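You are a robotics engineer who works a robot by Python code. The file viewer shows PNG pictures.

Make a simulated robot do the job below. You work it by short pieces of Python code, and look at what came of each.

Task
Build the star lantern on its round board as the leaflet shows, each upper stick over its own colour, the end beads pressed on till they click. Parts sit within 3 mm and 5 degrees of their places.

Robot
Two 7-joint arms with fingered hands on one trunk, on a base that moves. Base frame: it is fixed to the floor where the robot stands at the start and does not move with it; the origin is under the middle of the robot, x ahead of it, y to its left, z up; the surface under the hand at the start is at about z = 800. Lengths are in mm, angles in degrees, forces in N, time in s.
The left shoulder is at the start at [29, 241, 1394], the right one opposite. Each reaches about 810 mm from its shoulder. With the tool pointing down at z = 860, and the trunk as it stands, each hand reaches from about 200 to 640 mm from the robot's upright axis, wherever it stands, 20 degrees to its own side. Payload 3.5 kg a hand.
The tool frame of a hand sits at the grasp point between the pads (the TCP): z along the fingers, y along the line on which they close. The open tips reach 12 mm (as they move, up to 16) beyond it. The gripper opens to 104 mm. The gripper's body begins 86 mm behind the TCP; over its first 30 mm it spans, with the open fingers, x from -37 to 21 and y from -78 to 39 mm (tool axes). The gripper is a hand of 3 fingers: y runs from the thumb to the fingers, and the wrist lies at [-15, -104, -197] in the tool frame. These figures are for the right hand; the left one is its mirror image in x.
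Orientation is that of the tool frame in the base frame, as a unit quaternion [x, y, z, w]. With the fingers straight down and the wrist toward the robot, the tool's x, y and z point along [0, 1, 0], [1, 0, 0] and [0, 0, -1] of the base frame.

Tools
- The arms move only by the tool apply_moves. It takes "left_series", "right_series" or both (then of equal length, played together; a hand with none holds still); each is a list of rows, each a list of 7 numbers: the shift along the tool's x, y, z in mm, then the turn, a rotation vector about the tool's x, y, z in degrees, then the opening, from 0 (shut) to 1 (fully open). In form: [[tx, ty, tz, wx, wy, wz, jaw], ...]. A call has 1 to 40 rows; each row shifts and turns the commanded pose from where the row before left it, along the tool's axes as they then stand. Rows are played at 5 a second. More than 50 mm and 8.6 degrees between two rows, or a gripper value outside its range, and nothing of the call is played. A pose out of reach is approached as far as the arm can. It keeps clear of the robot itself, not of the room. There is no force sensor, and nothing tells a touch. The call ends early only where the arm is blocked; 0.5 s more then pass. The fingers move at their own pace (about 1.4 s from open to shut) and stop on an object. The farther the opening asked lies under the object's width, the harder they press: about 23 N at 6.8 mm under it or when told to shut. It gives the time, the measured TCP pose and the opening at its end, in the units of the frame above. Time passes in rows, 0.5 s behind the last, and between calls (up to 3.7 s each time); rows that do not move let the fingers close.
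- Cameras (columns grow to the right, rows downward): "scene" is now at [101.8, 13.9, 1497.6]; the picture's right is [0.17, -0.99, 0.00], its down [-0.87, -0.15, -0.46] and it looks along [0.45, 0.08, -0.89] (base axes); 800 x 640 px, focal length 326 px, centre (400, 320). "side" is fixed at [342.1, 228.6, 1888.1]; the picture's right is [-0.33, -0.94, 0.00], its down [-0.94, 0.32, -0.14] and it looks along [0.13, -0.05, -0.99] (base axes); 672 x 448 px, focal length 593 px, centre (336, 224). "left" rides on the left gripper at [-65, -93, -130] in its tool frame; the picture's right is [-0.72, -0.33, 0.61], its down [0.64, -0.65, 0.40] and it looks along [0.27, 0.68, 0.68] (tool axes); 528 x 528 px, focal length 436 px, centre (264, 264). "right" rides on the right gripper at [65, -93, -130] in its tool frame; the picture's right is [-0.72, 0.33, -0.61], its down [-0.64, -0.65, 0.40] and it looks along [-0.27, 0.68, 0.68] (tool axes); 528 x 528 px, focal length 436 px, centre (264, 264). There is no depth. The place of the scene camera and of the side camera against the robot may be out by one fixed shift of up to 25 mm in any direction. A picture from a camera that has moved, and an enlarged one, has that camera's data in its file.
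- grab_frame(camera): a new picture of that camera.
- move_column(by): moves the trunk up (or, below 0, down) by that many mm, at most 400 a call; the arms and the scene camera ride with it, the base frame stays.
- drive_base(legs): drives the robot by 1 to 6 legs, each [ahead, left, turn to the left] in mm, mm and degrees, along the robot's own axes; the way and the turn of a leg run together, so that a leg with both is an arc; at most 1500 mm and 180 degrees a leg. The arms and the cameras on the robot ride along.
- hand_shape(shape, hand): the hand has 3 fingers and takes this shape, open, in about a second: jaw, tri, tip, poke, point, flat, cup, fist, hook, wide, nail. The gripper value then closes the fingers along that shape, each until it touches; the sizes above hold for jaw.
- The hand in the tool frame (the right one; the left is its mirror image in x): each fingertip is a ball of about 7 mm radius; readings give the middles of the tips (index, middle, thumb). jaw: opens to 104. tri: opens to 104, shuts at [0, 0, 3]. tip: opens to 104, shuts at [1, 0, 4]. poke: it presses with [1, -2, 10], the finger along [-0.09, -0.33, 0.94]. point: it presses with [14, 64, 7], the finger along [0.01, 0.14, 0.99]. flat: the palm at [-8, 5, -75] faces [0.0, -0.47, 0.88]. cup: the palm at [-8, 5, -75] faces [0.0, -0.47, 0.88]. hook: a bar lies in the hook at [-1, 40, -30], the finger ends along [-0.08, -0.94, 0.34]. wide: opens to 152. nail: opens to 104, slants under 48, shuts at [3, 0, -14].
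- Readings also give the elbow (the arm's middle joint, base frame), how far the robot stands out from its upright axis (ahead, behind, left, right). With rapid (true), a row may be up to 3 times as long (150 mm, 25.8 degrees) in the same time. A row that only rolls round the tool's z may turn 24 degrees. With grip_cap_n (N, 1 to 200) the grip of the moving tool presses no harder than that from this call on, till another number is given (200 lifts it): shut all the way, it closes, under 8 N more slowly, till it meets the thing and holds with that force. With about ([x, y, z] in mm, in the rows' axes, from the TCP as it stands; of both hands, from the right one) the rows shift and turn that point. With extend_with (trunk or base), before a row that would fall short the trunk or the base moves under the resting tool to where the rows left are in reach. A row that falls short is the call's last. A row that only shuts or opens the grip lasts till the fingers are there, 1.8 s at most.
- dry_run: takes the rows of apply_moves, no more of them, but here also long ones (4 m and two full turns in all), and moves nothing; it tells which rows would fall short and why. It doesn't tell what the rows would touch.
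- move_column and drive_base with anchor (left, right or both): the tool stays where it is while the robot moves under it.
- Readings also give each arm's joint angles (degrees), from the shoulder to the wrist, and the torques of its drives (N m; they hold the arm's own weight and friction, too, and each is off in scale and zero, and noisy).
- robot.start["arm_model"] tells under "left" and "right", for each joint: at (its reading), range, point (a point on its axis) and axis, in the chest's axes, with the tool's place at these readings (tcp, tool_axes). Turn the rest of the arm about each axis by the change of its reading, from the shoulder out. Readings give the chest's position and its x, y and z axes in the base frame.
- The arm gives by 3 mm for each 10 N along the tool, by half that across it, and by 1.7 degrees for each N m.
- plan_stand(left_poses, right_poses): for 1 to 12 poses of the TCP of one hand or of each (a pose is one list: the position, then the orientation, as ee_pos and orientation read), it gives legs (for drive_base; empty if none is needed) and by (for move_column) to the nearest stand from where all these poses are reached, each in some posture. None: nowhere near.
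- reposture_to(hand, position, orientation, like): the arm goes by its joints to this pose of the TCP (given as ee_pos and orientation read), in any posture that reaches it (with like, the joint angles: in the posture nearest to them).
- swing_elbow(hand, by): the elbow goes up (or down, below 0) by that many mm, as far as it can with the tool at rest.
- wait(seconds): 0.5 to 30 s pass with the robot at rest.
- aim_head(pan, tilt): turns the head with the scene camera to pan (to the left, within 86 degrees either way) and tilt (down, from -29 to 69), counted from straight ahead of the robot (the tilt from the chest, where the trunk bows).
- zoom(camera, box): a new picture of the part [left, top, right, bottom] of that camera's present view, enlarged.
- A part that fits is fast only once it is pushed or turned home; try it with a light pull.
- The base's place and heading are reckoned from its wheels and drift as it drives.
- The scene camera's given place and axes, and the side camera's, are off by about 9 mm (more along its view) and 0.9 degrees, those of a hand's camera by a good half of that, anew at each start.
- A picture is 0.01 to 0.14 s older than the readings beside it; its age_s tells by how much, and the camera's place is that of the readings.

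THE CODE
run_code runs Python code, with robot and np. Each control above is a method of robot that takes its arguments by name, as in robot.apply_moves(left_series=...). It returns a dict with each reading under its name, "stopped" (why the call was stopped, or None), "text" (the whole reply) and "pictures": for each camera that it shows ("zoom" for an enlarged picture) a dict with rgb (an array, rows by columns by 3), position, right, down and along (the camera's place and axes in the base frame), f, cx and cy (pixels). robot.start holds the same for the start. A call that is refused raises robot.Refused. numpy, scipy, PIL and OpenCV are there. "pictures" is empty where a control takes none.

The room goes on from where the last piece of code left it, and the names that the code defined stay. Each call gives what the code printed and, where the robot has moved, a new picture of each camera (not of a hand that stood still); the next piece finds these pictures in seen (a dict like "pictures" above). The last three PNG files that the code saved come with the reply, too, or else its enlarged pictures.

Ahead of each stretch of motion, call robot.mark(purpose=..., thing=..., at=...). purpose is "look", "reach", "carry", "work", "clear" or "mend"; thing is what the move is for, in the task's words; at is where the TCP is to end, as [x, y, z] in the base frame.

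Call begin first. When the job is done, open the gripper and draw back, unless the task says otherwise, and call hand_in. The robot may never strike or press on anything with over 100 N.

Request:
begin()

```text
The code runs in /workdir/runs/start0.
time: 0.0
left_ee_pos: [338.1, 232.1, 1070.5]
left_orientation: [0.707, 0.707, -0.001, 0.0]
left_width: 103.4
left_shape: jaw
left_fingertips: [[-5.8, 58.0, 2.9], [10.8, 59.4, 3.9], [0.1, -58.5, 1.7]]
left_joint angles: [-5.7, 15.9, -5.5, 142.9, 7.4, -96.9, 16.0]
left_joint torques: [2.94, 1.53, 1.38, 4.09, -0.12, 0.89, 0.01]
left_elbow: [21.8, 320.5, 1102.5]
right_ee_pos: [461.9, -98.4, 1102.5]
right_orientation: [0.707, 0.707, 0.0, 0.0]
right_width: 103.4
right_shape: jaw
right_fingertips: [[5.6, 58.5, 3.3], [-11.4, 59.2, 4.4], [-0.8, -59.4, 2.8]]
right_joint angles: [33.0, 13.9, -38.5, 114.1, 7.5, -100.9, 41.4]
right_joint torques: [9.46, -1.22, 3.25, 4.61, -0.36, 0.49, 0.03]
right_elbow: [204.1, -297.3, 1153.2]
trunk travel left (down, up): [-489.0, 265.0]
robot x, y, heading: [-3.4, 2.2, -0.1]
stands out: [538.0, 240.0, 378.0, 363.0]
chest position: [8.2, -0.5, 1395.1]
chest axes: [[0.9997, 0.0, -0.0258], [0.0, 1.0, 0.0], [0.0258, 0.0, 0.9997]]
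head pan, tilt: [9.9, 62.6]
at 0 s; pictures: scene, right, left, side
```

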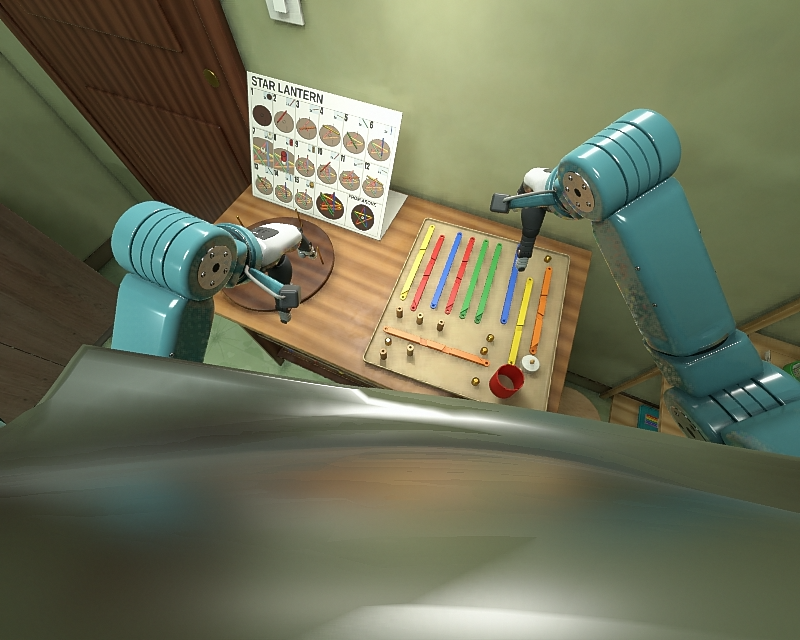

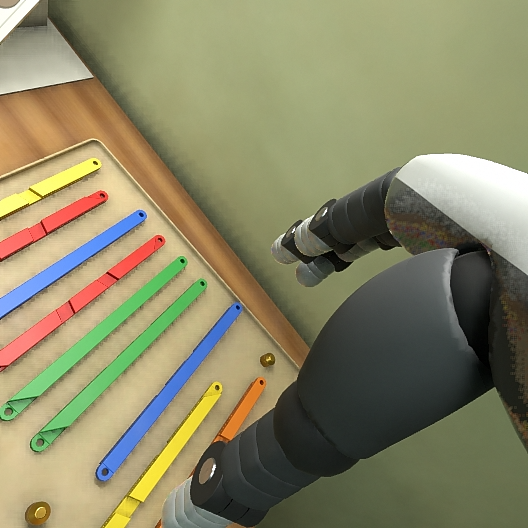

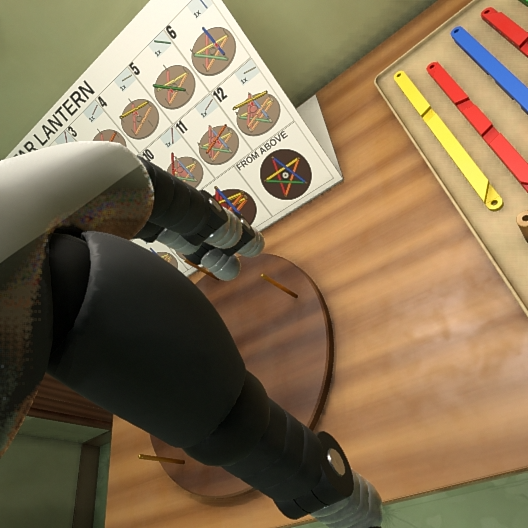

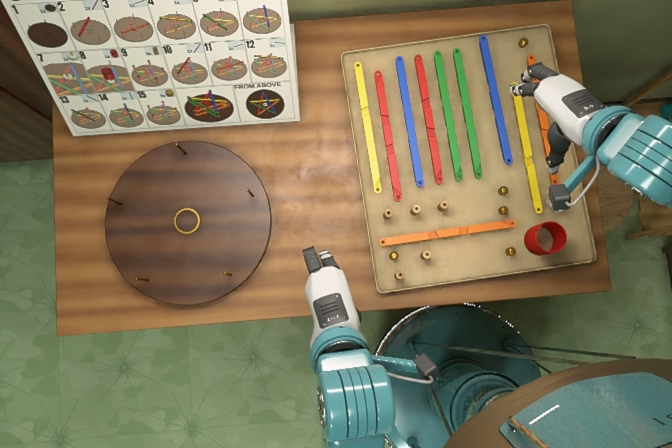

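```python
r=robot.zoom(camera="scene", box=[240,60,420,245])
print(r['text'])
print(robot.start.keys())
print(robot.start['arm_model'])
for k,v in robot.start['pictures'].items():
    print(k,{a:b for a,b in v.items() if a!='rgb'})
r=robot.zoom(camera="side", box=[20,0,320,150])
```

```text
3.46 times; it has an f, cx and cy of its own
dict_keys(['stopped', 'text', 'time', 'left_ee_pos', 'left_orientation', 'left_width', 'left_shape', 'left_fingertips', 'left_joint angles', 'left_joint torques', 'left_elbow', 'right_ee_pos', 'right_orientation', 'right_width', 'right_shape', 'right_fingertips', 'right_joint angles', 'right_joint torques', 'right_elbow', 'trunk travel left (down, up)', 'robot x, y, heading', 'stands out', 'chest position', 'chest axes', 'head pan, tilt', 'pictures', 'arm_model'])
{'left': {'at': [-5.73, 15.86, -5.49, 142.94, 7.42, -96.93, 16.0], 'range': [[-66.0, 170.0], [-23.0, 147.0], [-147.0, 147.0], [2.0, 144.0], [-164.0, 164.0], [-115.0, 115.0], [-172.0, 172.0]], 'point': [[20.0, 173.5, 0.0], [20.0, 240.5, 0.0], [11.3, 265.2, -86.6], [19.4, 320.3, -292.3], [100.2, 298.5, -250.4], [227.4, 246.7, -120.1], [261.7, 246.8, -163.2]], 'axis': [[0.0, -1.0, 0.0], [0.995, 0.0, -0.0999], [0.0961, -0.2733, 0.9571], [-0.1224, -0.9575, -0.2611], [-0.672, 0.2736, -0.6882], [-0.2157, -0.9613, -0.1715], [-0.6222, -0.0001, 0.7829]], 'slides': [False, False, False, False, False, False, False], 'tcp': [336.9, 231.7, -314.6], 'tool_axes': [[-0.0001, 1.0, 0.0001], [0.9997, 0.0001, 0.0258], [0.0258, 0.0001, -0.9997]]}, 'right': {'at': [32.98, 13.95, -38.54, 114.07, 7.51, -100.92, 41.45], 'range': [[-66.0, 170.0], [-23.0, 147.0], [-147.0, 147.0], [2.0, 144.0], [-164.0, 164.0], [-115.0, 115.0], [-172.0, 172.0]], 'point': [[20.0, -173.5, 0.0], [20.0, -240.5, 0.0], [67.8, -262.3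, -73.7], [200.5, -295.8, -236.9], [263.9, -237.1, -200.8], [350.6, -114.0, -86.1], [384.8, -114.0, -129.2]], 'axis': [[0.0, -1.0, 0.0], [-0.8388, 0.0, -0.5444], [0.5283, -0.241, -0.8141], [0.42, -0.7591, 0.4973], [0.4583, 0.6504, 0.6058], [0.5187, -0.7492, 0.4119], [0.6219, 0.0, -0.7831]], 'slides': [False, False, False, False, False, False, False], 'tcp': [460.1, -98.9, -280.6], 'tool_axes': [[-0.0005, 1.0, -0.0003], [0.9997, 0.0005, 0.0254], [0.0254, -0.0003, -0.9997]]}}
scene {'position': array([ 101.8,   13.9, 1497.6]), 'right': array([ 0.1716, -0.9852,  0.    ]), 'down': array([-0.8747, -0.1524, -0.4601]), 'along': array([ 0.4533,  0.079 , -0.8878]), 'f': 325.6, 'cx': 400.0, 'cy': 320.0, 'age_s': 0.03}
right {'position': array([ 368.3,  -34.1, 1230.4]), 'right': array([ 0.3265, -0.719 ,  0.6135]), 'down': array([-0.6525, -0.6412, -0.4041]), 'along': array([ 0.6838, -0.2684, -0.6784]), 'f': 436.5, 'cx': 264.0, 'cy': 264.0, 'age_s': 0.027}
left {'position': array([ 246.2,  167.6, 1202. ]), 'right': array([-0.3267, -0.719 , -0.6134]), 'down': array([-0.6527,  0.641 , -0.4038]), 'along': array([ 0.6836,  0.2683, -0.6787]), 'f': 436.5, 'cx': 264.0, 'cy': 264.0, 'age_s': 0.029}
side {'position': array([ 342.1,  228.6, 1888.1]), 'right': array([-0.3271, -0.945 ,  0.    ]), 'down': array([-0.9357,  0.3239, -0.1398]), 'along': array([ 0.1321, -0.0457, -0.9902]), 'f': 592.8, 'cx': 336.0, 'cy': 224.0, 'age_s': 0.085}
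at 0 s; pictures: 002_zoom.png, 003_zoom.png
```

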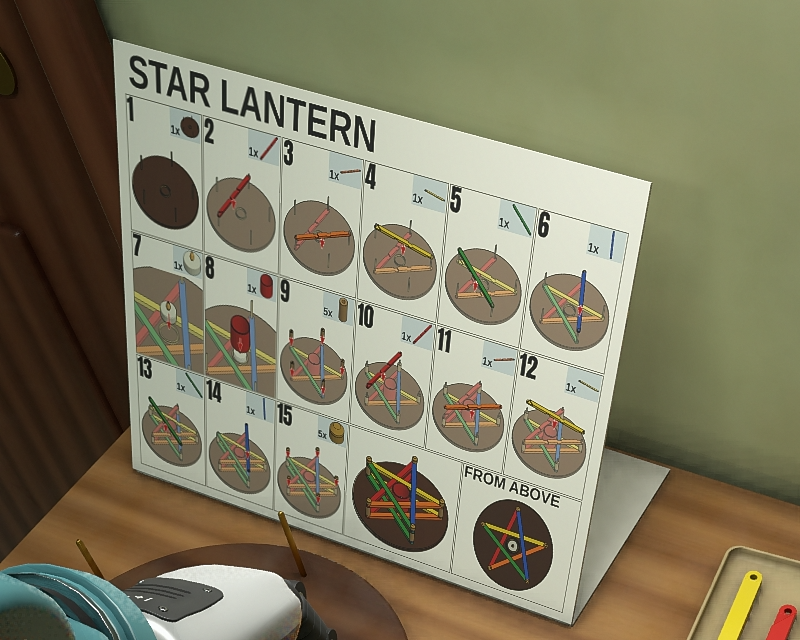

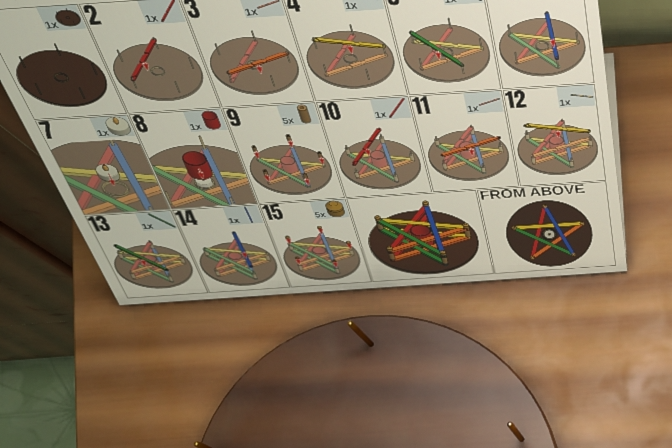

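```python
from PIL import Image
import cv2
def save(p,name):
    Image.fromarray(p['rgb'] if isinstance(p,dict) else p).save(name)
def zoom(cam,box,name=None):
    r=robot.zoom(camera=cam,box=[int(b) for b in box]); p=r['pictures']['zoom']
    if name: save(p,name)
    return p
zoom('scene',[245,85,325,149],'a.png')
zoom('scene',[315,100,400,168],'b.png')
zoom('scene',[245,130,330,200],'c.png')
```

```text
at 0 s; pictures: a.png, b.png, c.png
```

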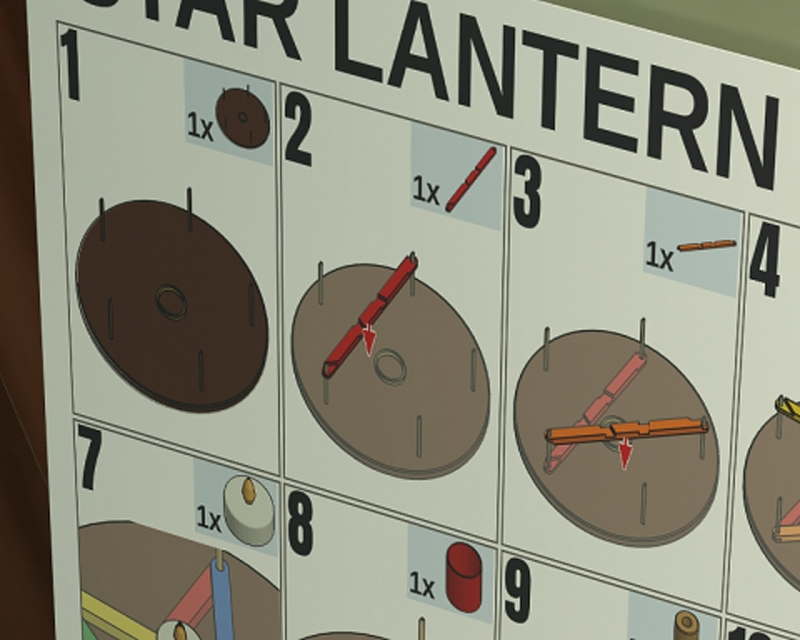

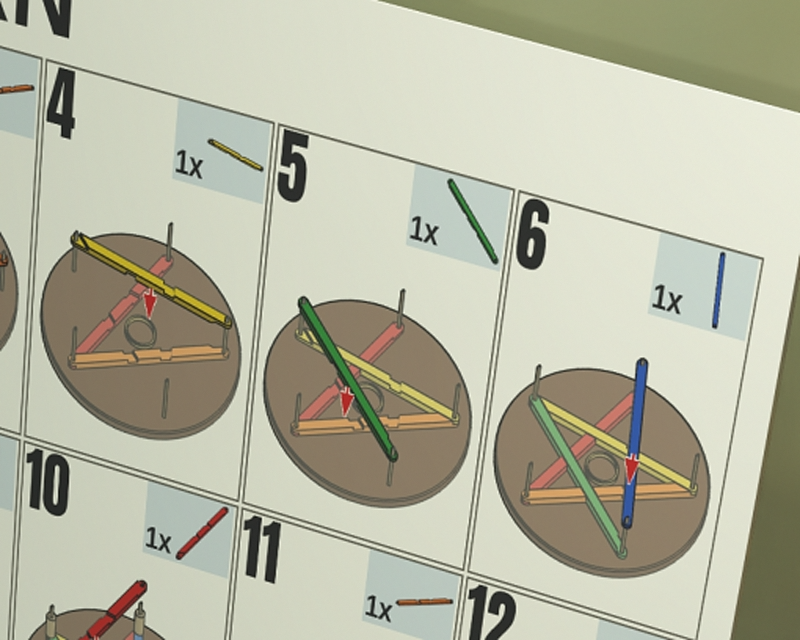

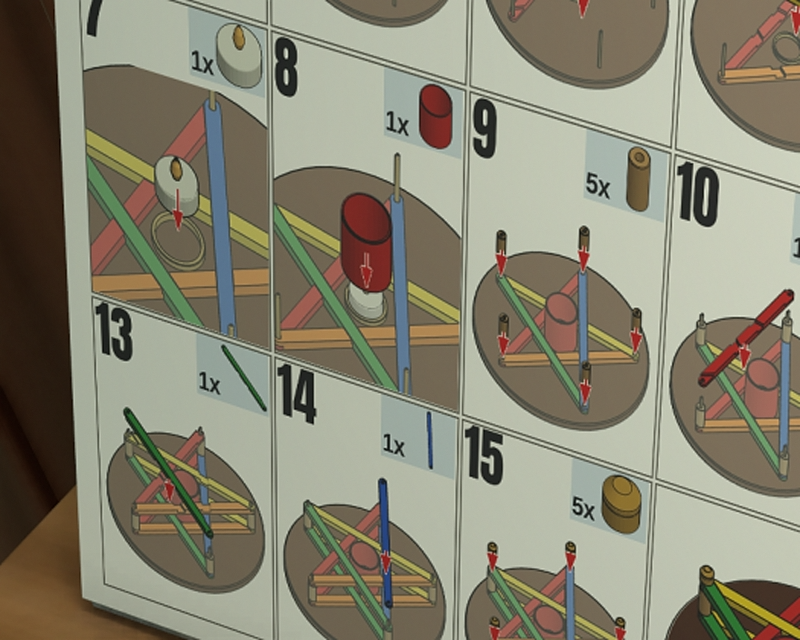

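```python
zoom('side',[25,0,160,90],'a.png')
zoom('side',[160,0,295,90],'b.png')
zoom('side',[180,70,295,135],'c.png')
```

```text
at 0 s; pictures: a.png, b.png, c.png
```

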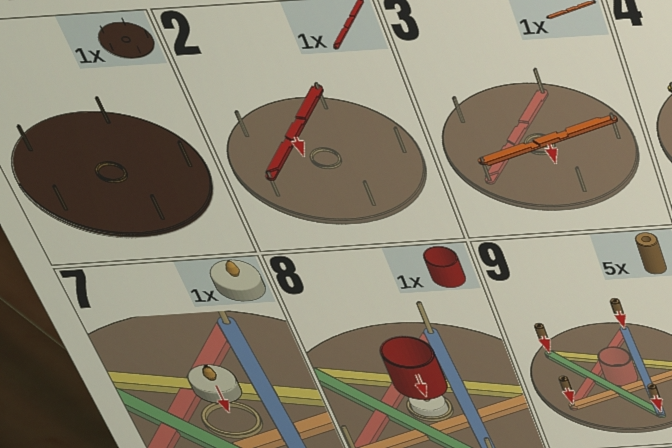

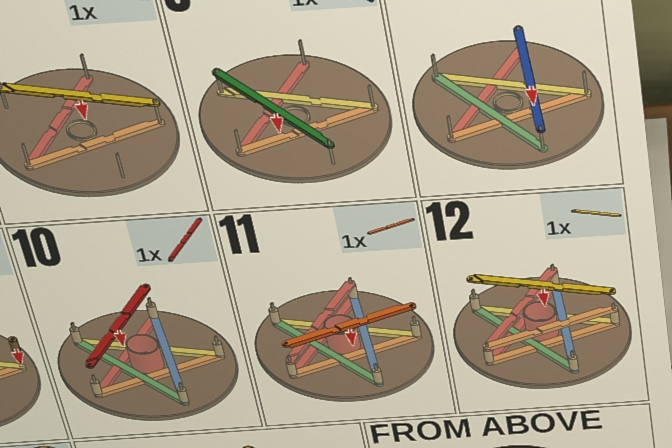

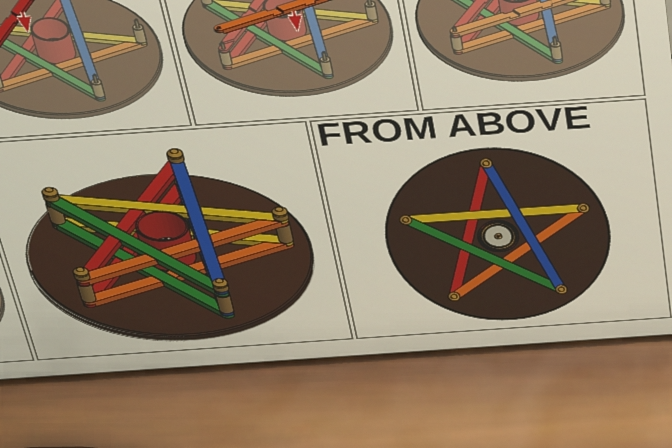

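```python
zoom('side',[340,20,610,200],'a.png')
zoom('side',[365,150,605,300],'b.png')
zoom('side',[60,130,320,310],'c.png')
```

```text
at 0 s; pictures: a.png, b.png, c.png
```

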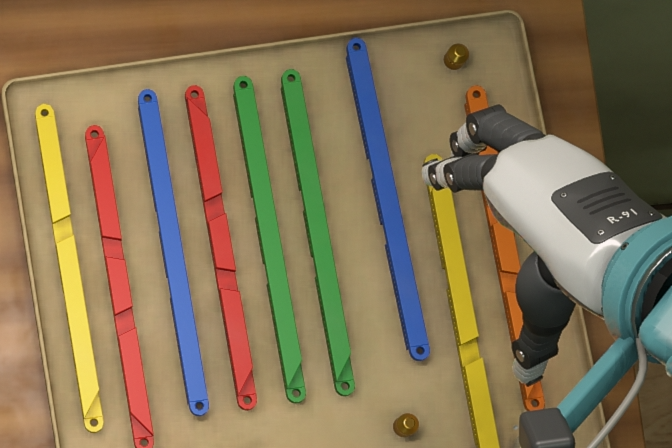

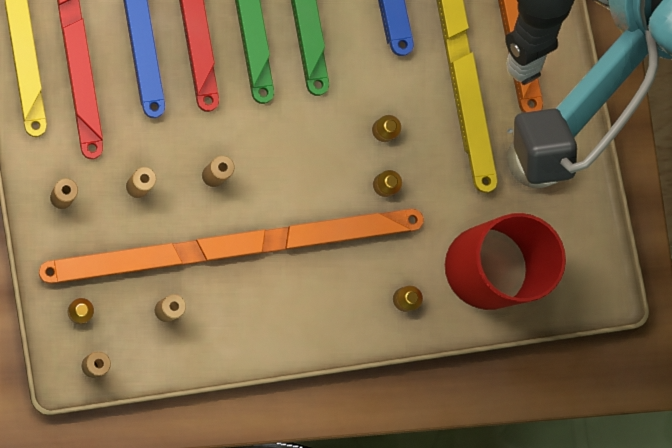

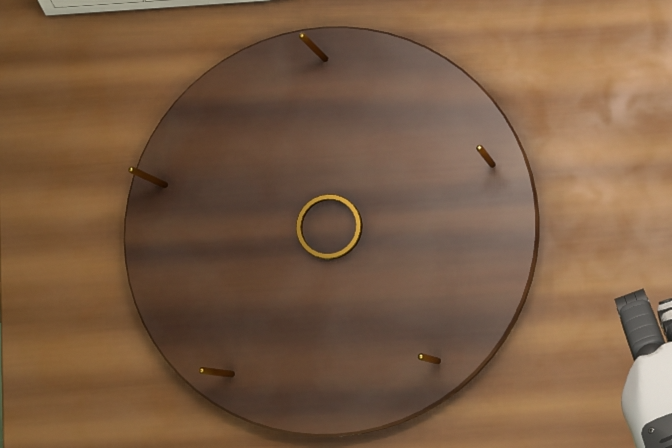

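```python
zoom('side',[345,45,457,120],'a.png')
zoom('side',[355,135,467,210],'b.png')
zoom('side',[420,25,555,115],'c.png')
```

```text
at 0 s; pictures: a.png, b.png, c.png
```

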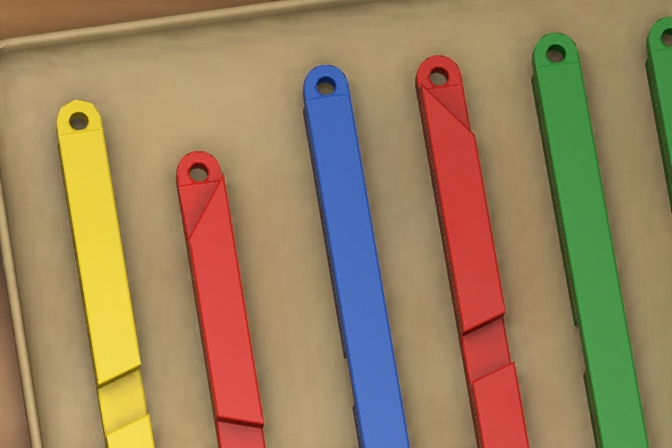

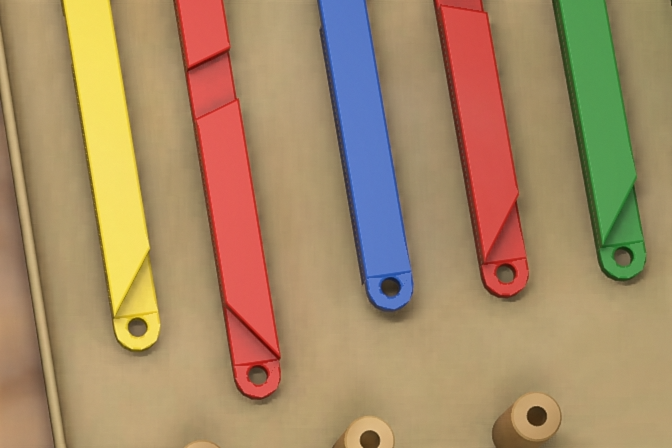

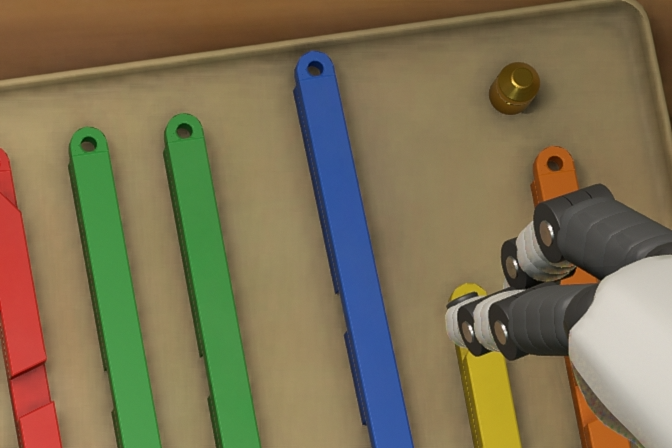

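```python
zoom('scene',[385,220,515,324],'a.png')
zoom('scene',[450,240,580,404],'b.png')
zoom('right',[0,140,300,500],'c.png')
```

```text
at 0 s; pictures: a.png, b.png, c.png
```

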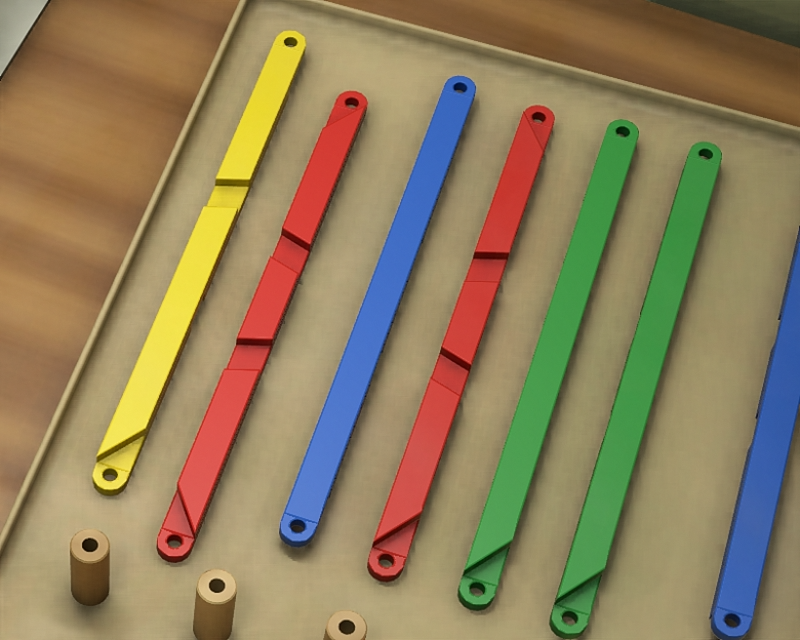

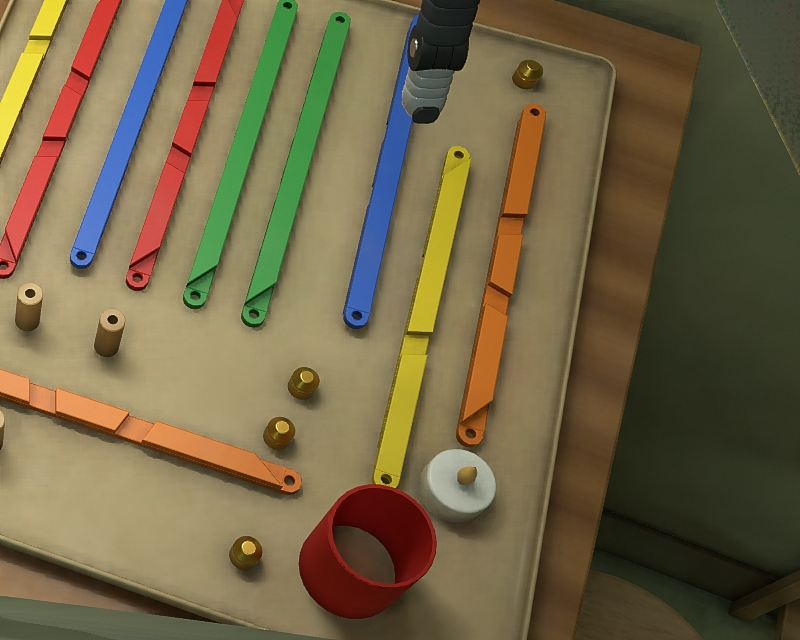

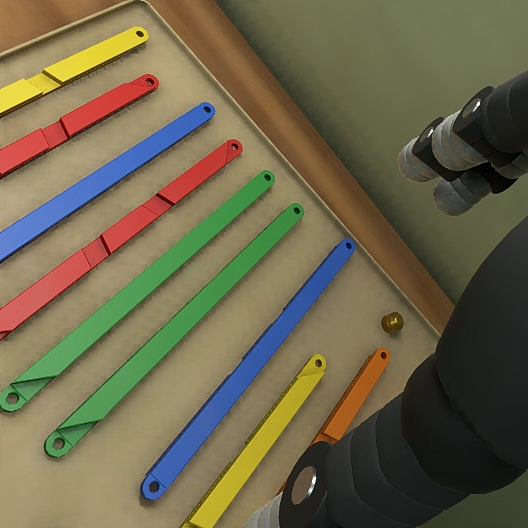

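```python
import numpy as np, pickle
from scipy.spatial.transform import Rotation as Rot
from scipy.optimize import least_squares
from scipy import ndimage as ndi
np.set_printoptions(precision=2,suppress=True,linewidth=160)
SZ={'scene':(800,640),'side':(672,448),'left':(528,528),'right':(528,528)}
p=zoom('side',[345,45,457,120]); print({a:b for a,b in p.items() if a!='rgb'},p['rgb'].shape)
p=zoom('side',[345,45,405,120]); print({a:b for a,b in p.items() if a!='rgb'},p['rgb'].shape)
p=zoom('side',[345,45,401,82]); print({a:b for a,b in p.items() if a!='rgb'},p['rgb'].shape)
r=robot.zoom(camera='side',box=[345.5,45.25,457.5,120]); p=r['pictures']['zoom'];print({a:b for a,b in p.items() if a!='rgb'},p['rgb'].shape)
import time
t=time.time()
p=zoom('left',[240,250,328,338],'a.png');print(time.time()-t,{a:b for a,b in p.items() if a!='rgb'},p['rgb'].shape)
p=zoom('scene',[260,190,350,262],'b.png')
p=zoom('side',[150,130,262,205],'c.png')
```

```text
{'position': array([ 342.1,  228.6, 1888.1]), 'right': array([-0.33, -0.94,  0.  ]), 'down': array([-0.94,  0.32, -0.14]), 'along': array([ 0.13, -0.05, -0.99]), 'f': 3540.9, 'cx': -52.3, 'cy': 1069.2, 'age_s': 0.085} (448, 672, 3)
{'position': array([ 342.1,  228.6, 1888.1]), 'right': array([-0.33, -0.94,  0.  ]), 'down': array([-0.94,  0.32, -0.14]), 'along': array([ 0.13, -0.05, -0.99]), 'f': 3540.9, 'cx': 103.0, 'cy': 1069.2, 'age_s': 0.085} (448, 672, 3)
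{'position': array([ 342.1,  228.6, 1888.1]), 'right': array([-0.33, -0.94,  0.  ]), 'down': array([-0.94,  0.32, -0.14]), 'along': array([ 0.13, -0.05, -0.99]), 'f': 7113.5, 'cx': -108.0, 'cy': 2150.0, 'age_s': 0.085} (448, 672, 3)
{'position': array([ 342.1,  228.6, 1888.1]), 'right': array([-0.33, -0.94,  0.  ]), 'down': array([-0.94,  0.32, -0.14]), 'along': array([ 0.13, -0.05, -0.99]), 'f': 3550.4, 'cx': -56.3, 'cy': 1070.9, 'age_s': 0.085} (448, 672, 3)
0.6321282386779785 {'position': array([ 246.2,  167.6, 1202. ]), 'right': array([-0.33, -0.72, -0.61]), 'down': array([-0.65,  0.64, -0.4 ]), 'along': array([ 0.68,  0.27, -0.68]), 'f': 2618.8, 'cx': 144.0, 'cy': 84.0, 'age_s': 0.029} (528, 528, 3)
at 0 s; pictures: a.png, b.png, c.png
```

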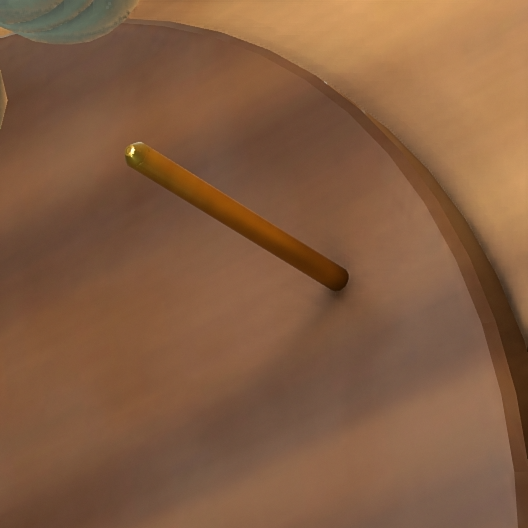

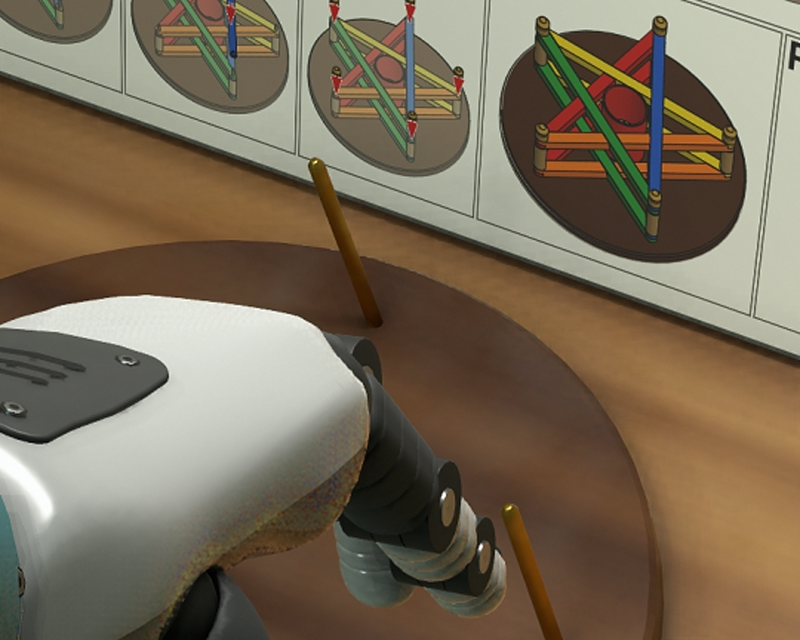

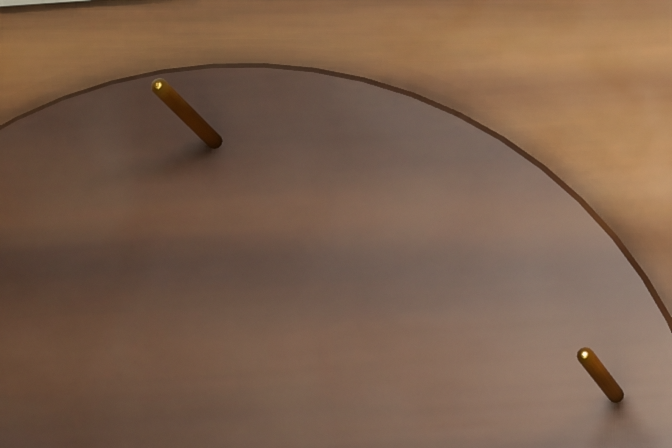

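```python
lib=r'''
import numpy as np, cv2, pickle
from PIL import Image, ImageDraw
from scipy.spatial.transform import Rotation as Rot
from scipy.optimize import least_squares
from scipy import ndimage as ndi
SZ={'scene':(800,640),'side':(672,448),'left':(528,528),'right':(528,528)}
F0={'scene':325.6,'side':592.8,'left':436.47,'right':436.47}
def unit(v):
    v=np.asarray(v,float); return v/np.linalg.norm(v,axis=-1,keepdims=True)
def orth(R):
    u,s,vt=np.linalg.svd(R); return u@vt
class Cam:
    # continuous pixel coords at 6x of the native picture; R columns: right, down, along
    def __init__(s,name,pos,R,f=None):
        s.name=name; s.pos=np.array(pos,float); s.R=np.array(R,float); s.f=f or F0[name]*6
        s.c=np.array(SZ[name])*3.0
    def proj(s,P):
        q=(np.asarray(P,float)-s.pos)@s.R
        return q[...,:2]/q[...,2:3]*s.f+s.c
    def ray(s,uv):
        uv=np.asarray(uv,float); d=np.concatenate([(uv-s.c)/s.f,np.ones(uv.shape[:-1]+(1,))],-1)
        return unit(d@s.R.T)
    def atz(s,uv,z):
        d=s.ray(uv); return s.pos+d*((z-s.pos[2])/d[...,2])[...,None]
    def moved(s,x):
        # x: shift (cam axes) and rotvec deg (cam axes)
        return Cam(s.name,s.pos+s.R@np.asarray(x[:3]),s.R@Rot.from_rotvec(np.radians(x[3:6])).as_matrix(),s.f)
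def tri(cams,uvs):
    A=np.zeros((3,3));b=np.zeros(3)
    for c,uv in zip(cams,uvs):
        d=c.ray(uv);M=np.eye(3)-np.outer(d,d);A+=M;b+=M@c.pos
    P=np.linalg.solve(A,b)
    return P,[c.proj(P)-uv for c,uv in zip(cams,uvs)]
class Shot:
    # lazily filled 6x mosaic; only to be filled while the robot stands as it stood
    def __init__(s,name):
        s.name=name; W,H=SZ[name]; s.img=np.zeros((H*6,W*6,3),np.uint8); s.cam=None
    def tile(s,robot,u,v):
        W,H=SZ[s.name]
        l=int(np.clip(round(u-W/2),0,5*W)); t=int(np.clip(round(v-H/2),0,5*H))
        p=robot.zoom(camera=s.name,box=[l/6,t/6,(l+W)/6,(t+H)/6])['pictures']['zoom']
        if s.cam is None:
            s.cam=Cam(s.name,p['position'],orth(np.array([p['right'],p['down'],p['along']]).T))
        k=s.cam.f/p['f']; ox=W*3-p['cx']*k; oy=H*3-p['cy']*k
        if abs(k-1)<3e-4 and abs(ox-l)<0.2 and abs(oy-t)<0.2:
            s.img[t:t+H,l:l+W]=p['rgb']
        else:
            M=np.array([[k,0,ox-l+0.5*k-0.5],[0,k,oy-t+0.5*k-0.5]])
            s.img[t:t+H,l:l+W]=cv2.warpAffine(p['rgb'],M,(W,H),flags=cv2.INTER_CUBIC,borderMode=cv2.BORDER_REPLICATE)
        s.last=(k,ox-l,oy-t)
    def fill(s,robot,box=None):
        W,H=SZ[s.name]
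        l,t,r,b=box if box is not None else (0,0,6*W,6*H)
        l=max(l,0);t=max(t,0);r=min(r,6*W);b=min(b,6*H)
        nx=int(np.ceil((r-l)/W-1e-6));ny=int(np.ceil((b-t)/H-1e-6))
        us=np.linspace(l+W/2,r-W/2,nx) if nx>1 else [(l+r)/2]
        vs=np.linspace(t+H/2,b-H/2,ny) if ny>1 else [(t+b)/2]
        for v in vs:
            for u in us: s.tile(robot,u,v)
        return s
    def crop(s,uv,h=60,k=3,marks=None):
        l=int(round(uv[0]))-h;t=int(round(uv[1]))-h
        M=np.array([[k,0,(0.5-l)*k-0.5],[0,k,(0.5-t)*k-0.5]],float)
        im=cv2.warpAffine(s.img,M,(int(2*h*k),int(2*h*k)),flags=cv2.INTER_CUBIC if k>=1 else cv2.INTER_AREA)
        if marks is not None:
            for m in np.asarray(marks).reshape(-1,2):
                x,y=(m[0]-l)*k-0.5,(m[1]-t)*k-0.5
                if np.isfinite(x) and abs(x)<1e4 and abs(y)<1e4: cv2.circle(im,(int(round(x*16)),int(round(y*16))),14,(0,255,255),-1,cv2.LINE_AA,4)
        return im
def sheet(ims,n,name,labels=None):
    h=max(i.shape[0] for i in ims);w=max(i.shape[1] for i in ims)
    m=(len(ims)+n-1)//n; out=np.zeros((m*h,n*w,3),np.uint8)
    for i,im in enumerate(ims):
        im=im.copy()
        if labels: cv2.putText(im,str(labels[i]),(3,14),cv2.FONT_HERSHEY_SIMPLEX,0.45,(255,255,255),1,cv2.LINE_AA)
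        out[i//n*h:i//n*h+im.shape[0],i%n*w:i%n*w+im.shape[1]]=im
    Image.fromarray(out).save(name)
def samp(img,uv):
    uv=np.asarray(uv,float); sh=uv.shape[:-1]; u=uv.reshape(-1,2)-0.5
    l,t=np.maximum(np.floor(u.min(0)).astype(int)-4,0); r,b=np.ceil(u.max(0)).astype(int)+5
    sub=img[t:b,l:r].astype(float)
    if sub.size==0: return np.zeros(sh+(3,))
    return np.stack([ndi.map_coordinates(sub[...,c],[u[:,1]-t,u[:,0]-l],order=1,mode='nearest') for c in range(3)],-1).reshape(sh+(3,))
'''
open('lib.py','w').write(lib); exec(lib)
t=time.time()
S0={}
S0['side']=Shot('side').fill(robot,(0,0,4032,2240)); print(S0['side'].last,time.time()-t)
S0['scene']=Shot('scene').fill(robot,(1200,300,3600,2500)); print(S0['scene'].last,time.time()-t)
S0['left']=Shot('left').fill(robot); print(S0['left'].last,time.time()-t)
S0['right']=Shot('right').fill(robot,(0,0,2112,3168)); print(S0['right'].last,time.time()-t)
pickle.dump({k:(v.img,v.cam.pos,v.cam.R) for k,v in S0.items()},open('S0.pkl','wb'))
save(S0['side'].img[100:1800,2000:3640],'a.png')
save(S0['scene'].img[1280:2500,2150:3450],'b.png')
save(cv2.resize(S0['left'].img,None,fx=.5,fy=.5,interpolation=cv2.INTER_AREA),'c.png')
```

```text
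(1.0000281159501785, 0.03778783704001398, 0.012595945680004661) 16.102643489837646
(1.0002560032768422, 0.0023757104090691428, -0.01536019661057253) 26.144274950027466
(1.000007637085688, 0.008064762486355903, 0.008064762486355903) 43.879040479660034
(1.000007637085688, 0.0, 0.008064762486355903) 55.685503244400024
at 0 s; pictures: a.png, b.png, c.png
```

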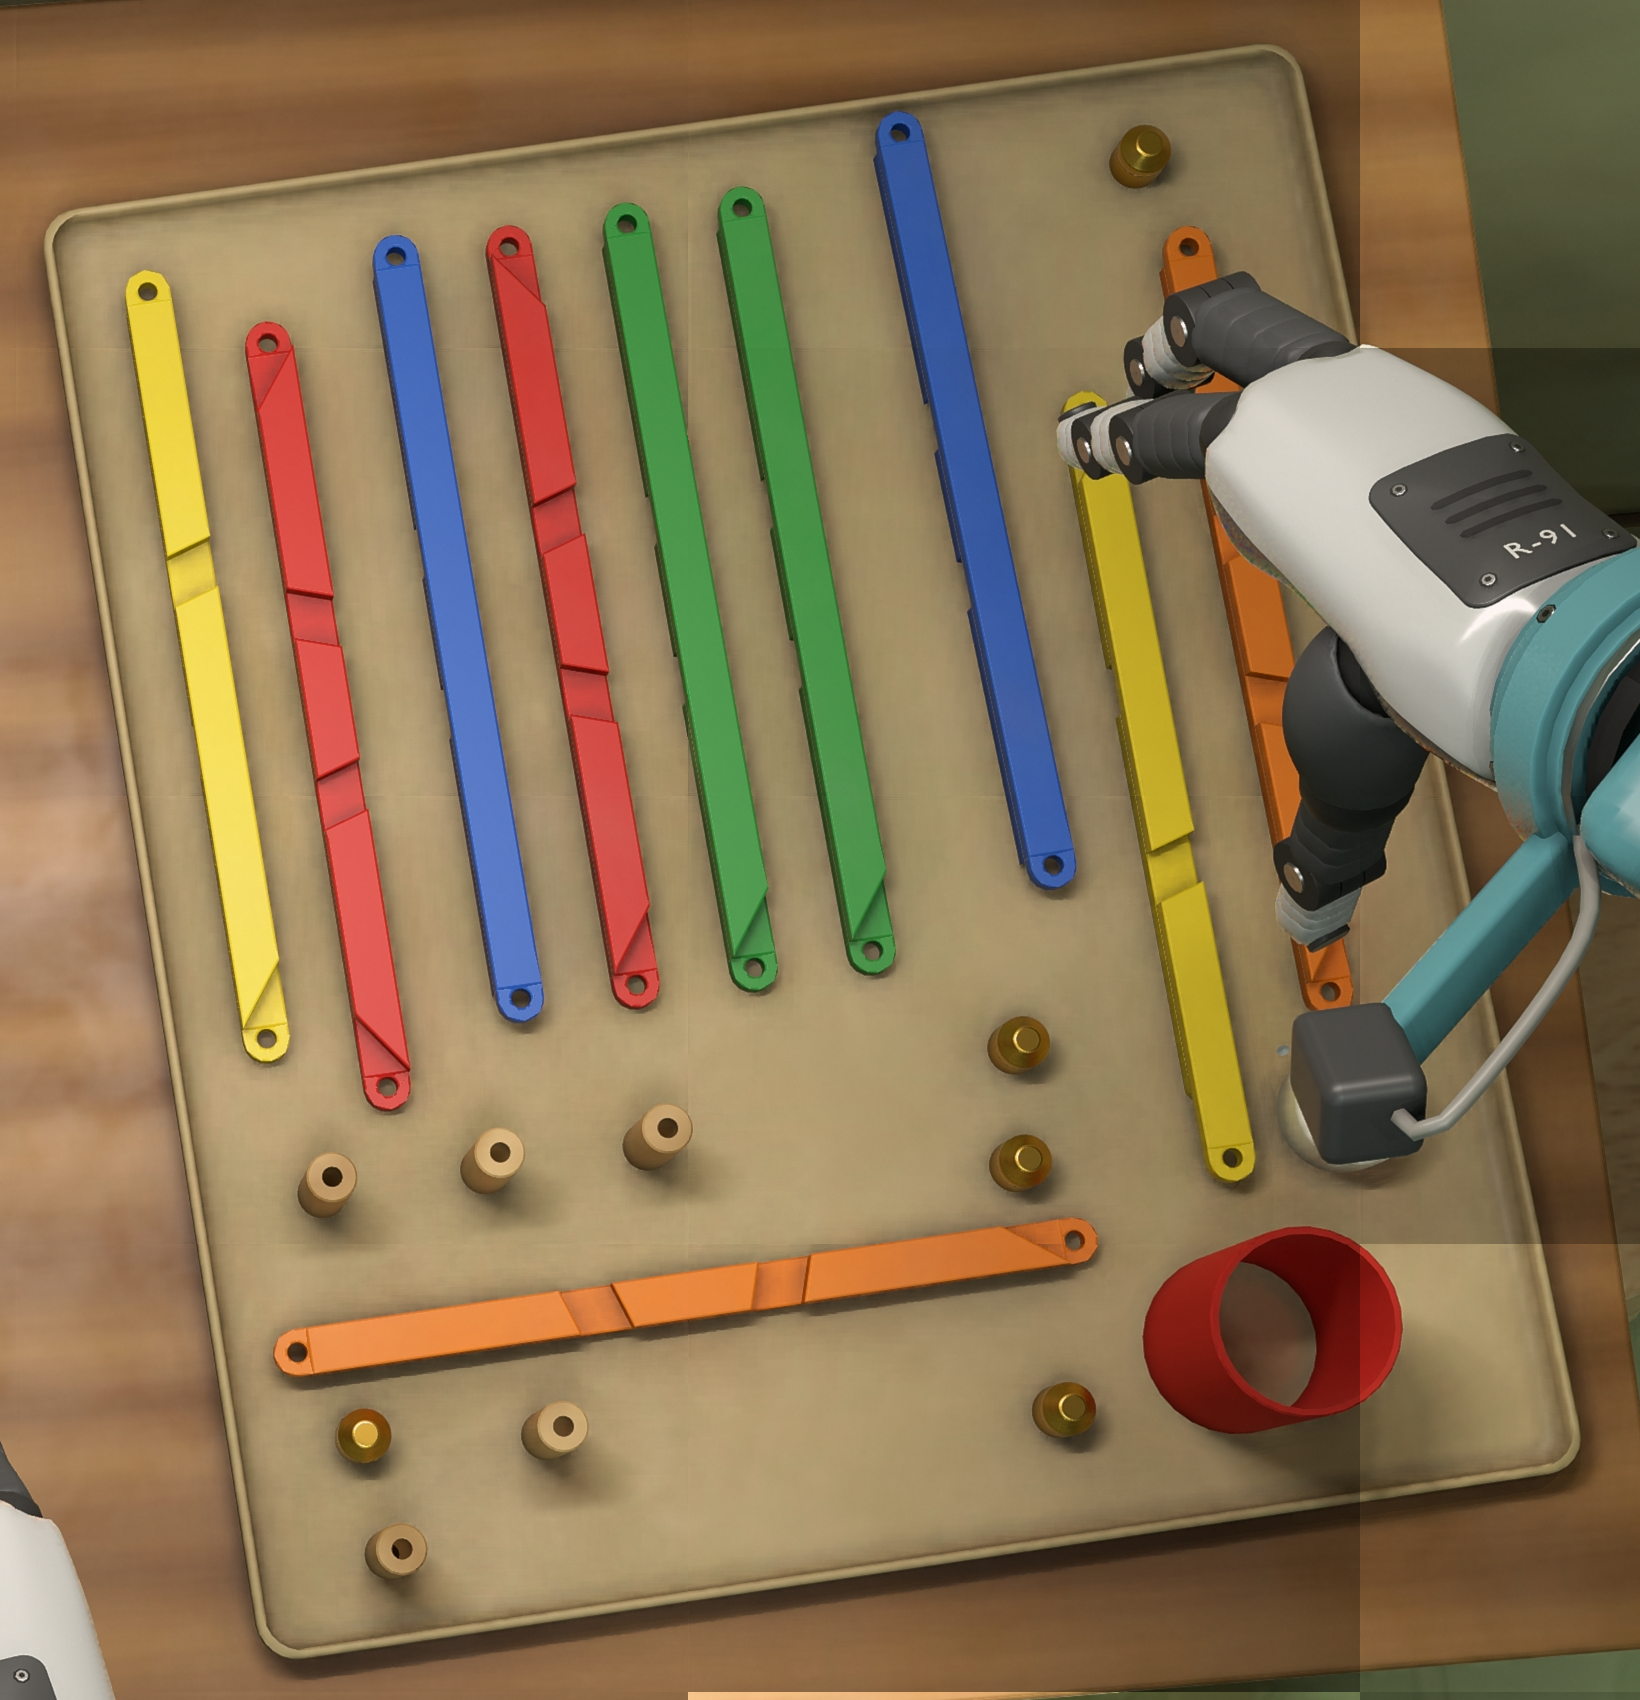

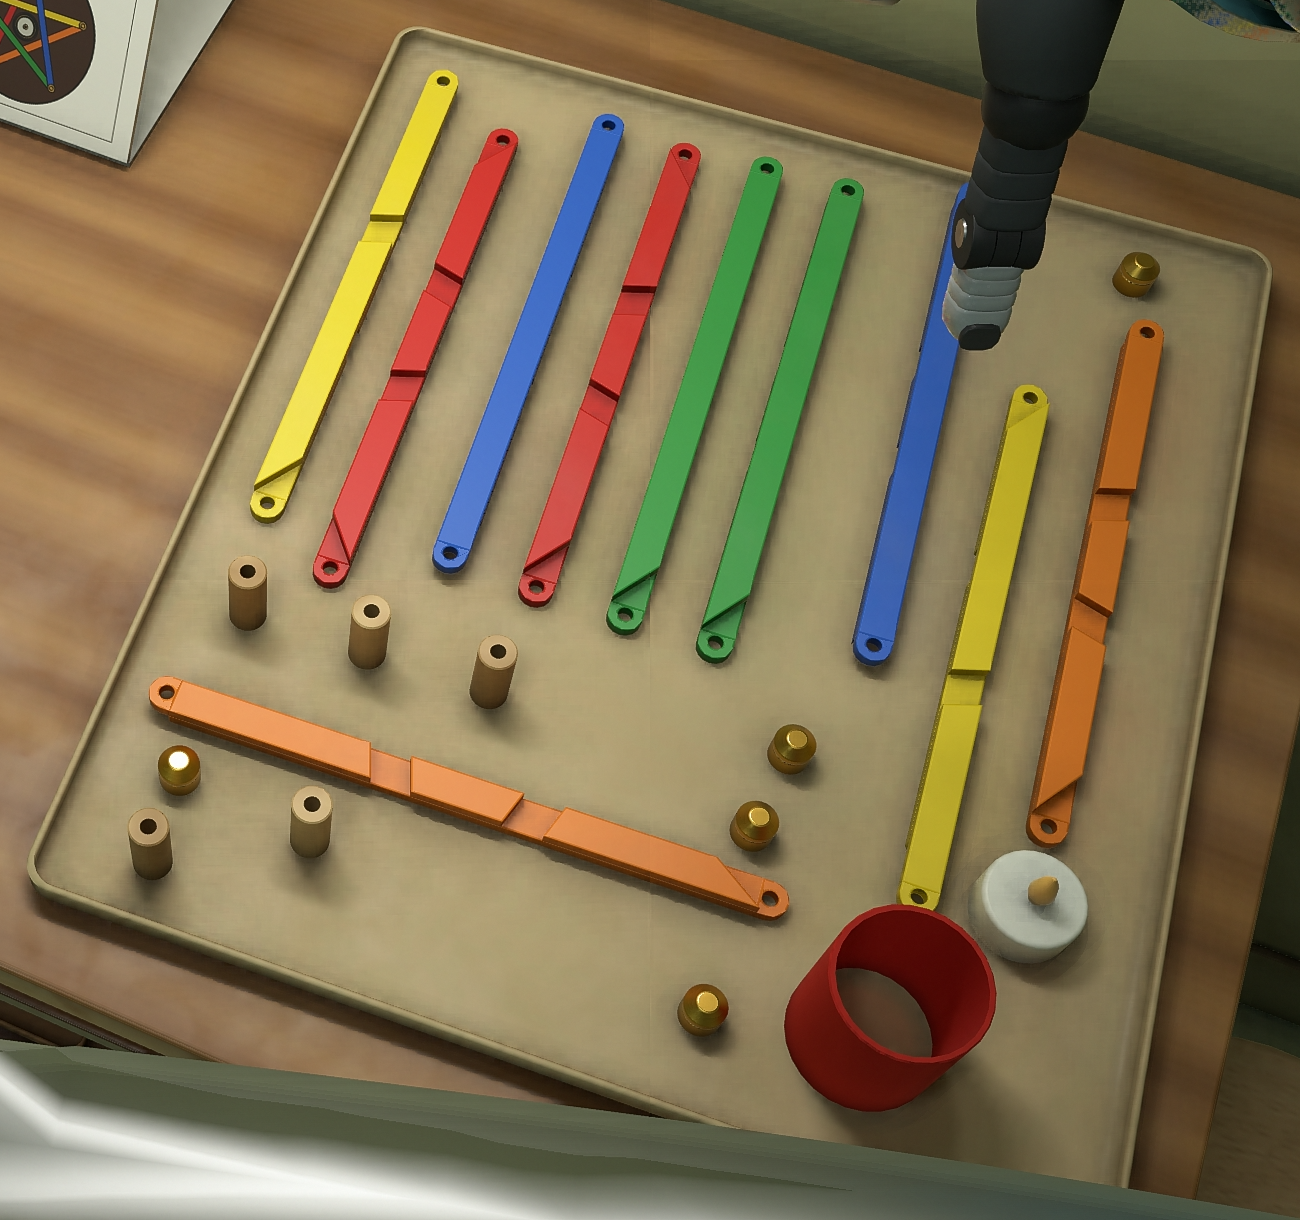

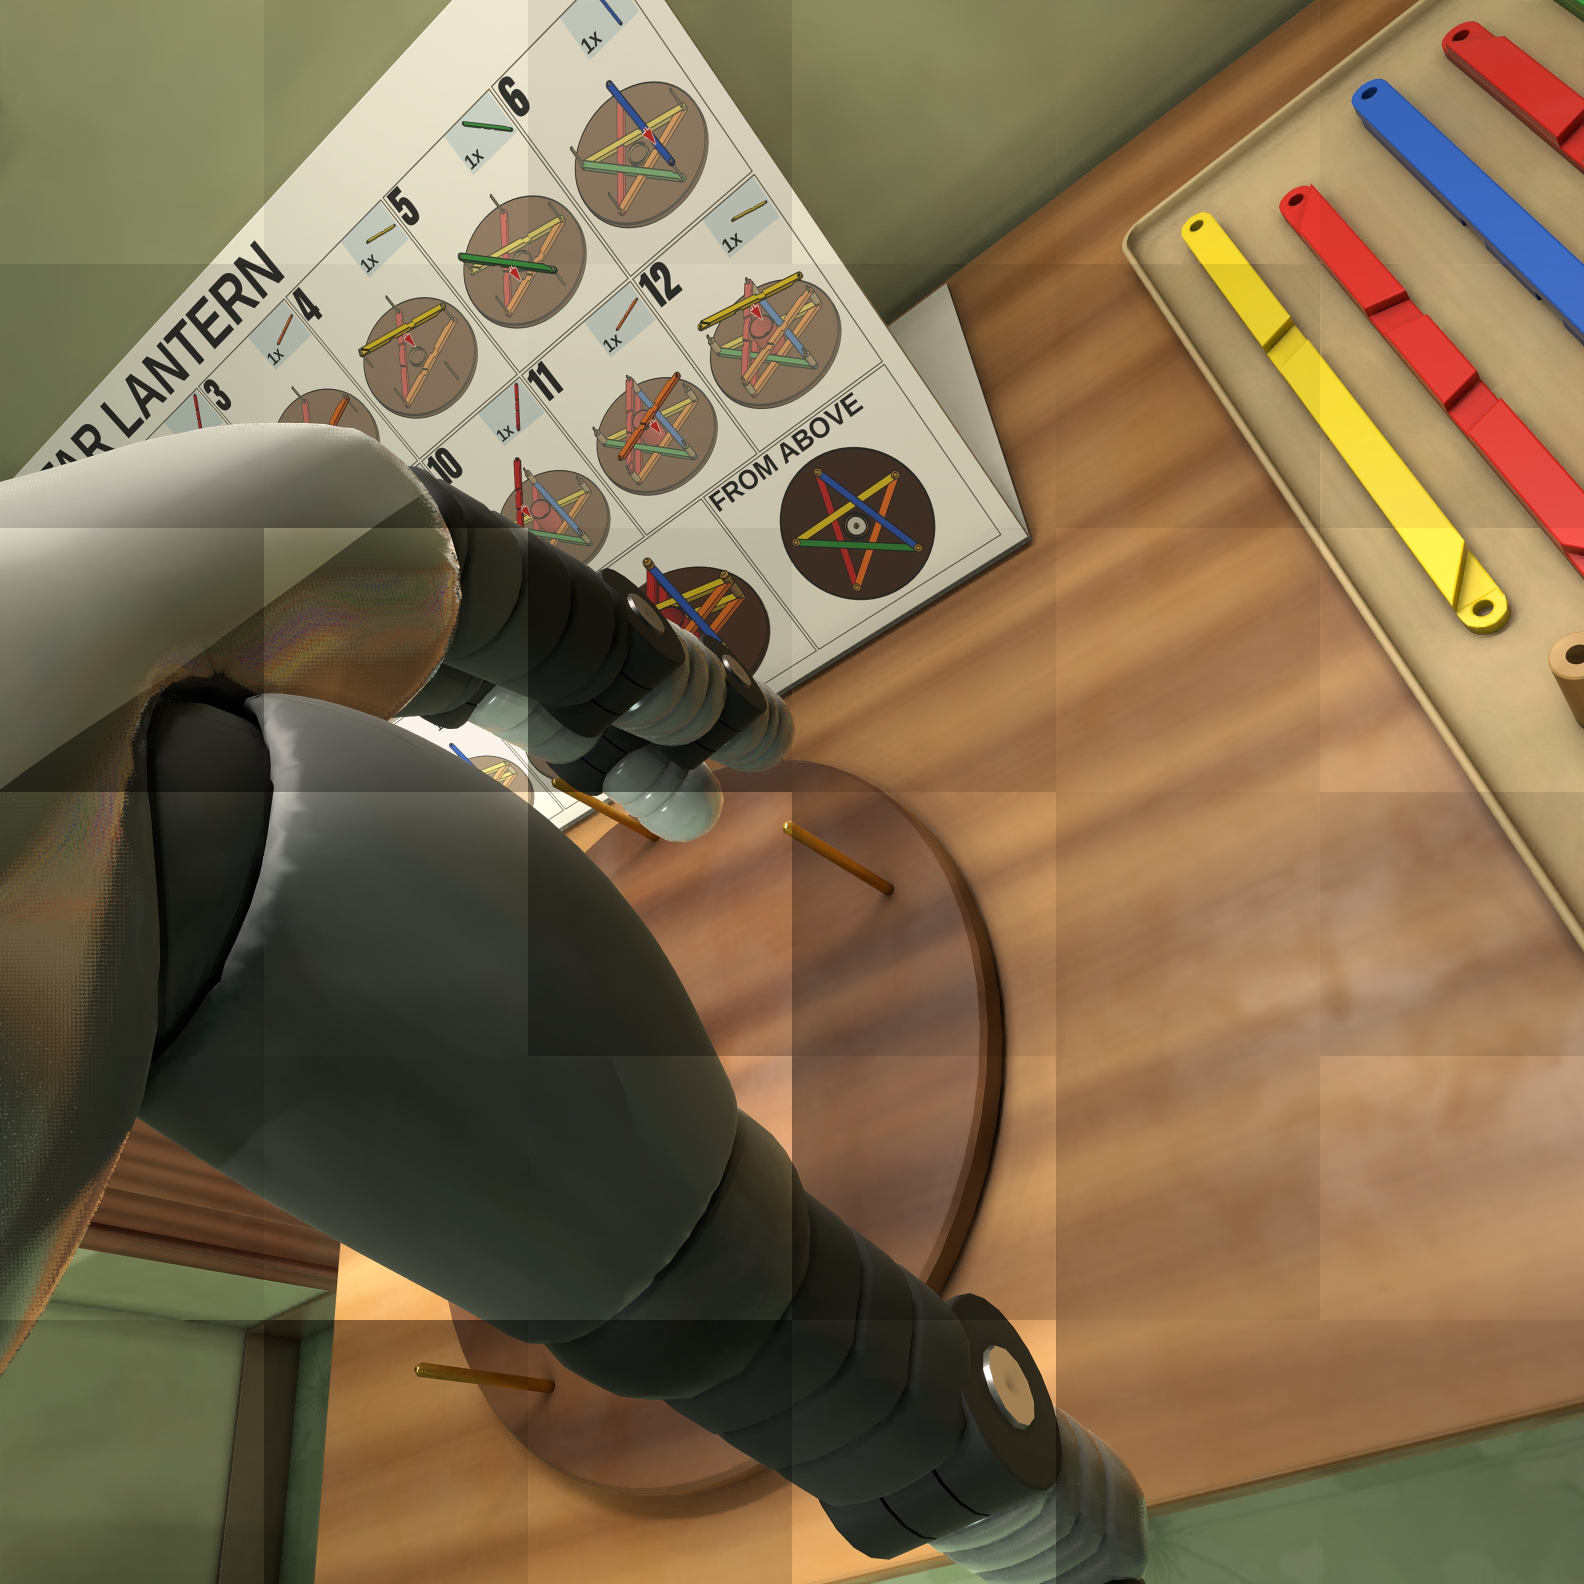

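```python
save(S0['side'].img[700:1900,550:1850],'a.png')
save(S0['scene'].img[1100:1950,1250:2400],'b.png')
save(cv2.resize(S0['right'].img[700:3168,0:2000],None,fx=.5,fy=.5,interpolation=cv2.INTER_AREA),'c.png')
```

```text
at 0 s; pictures: a.png, b.png, c.png
```

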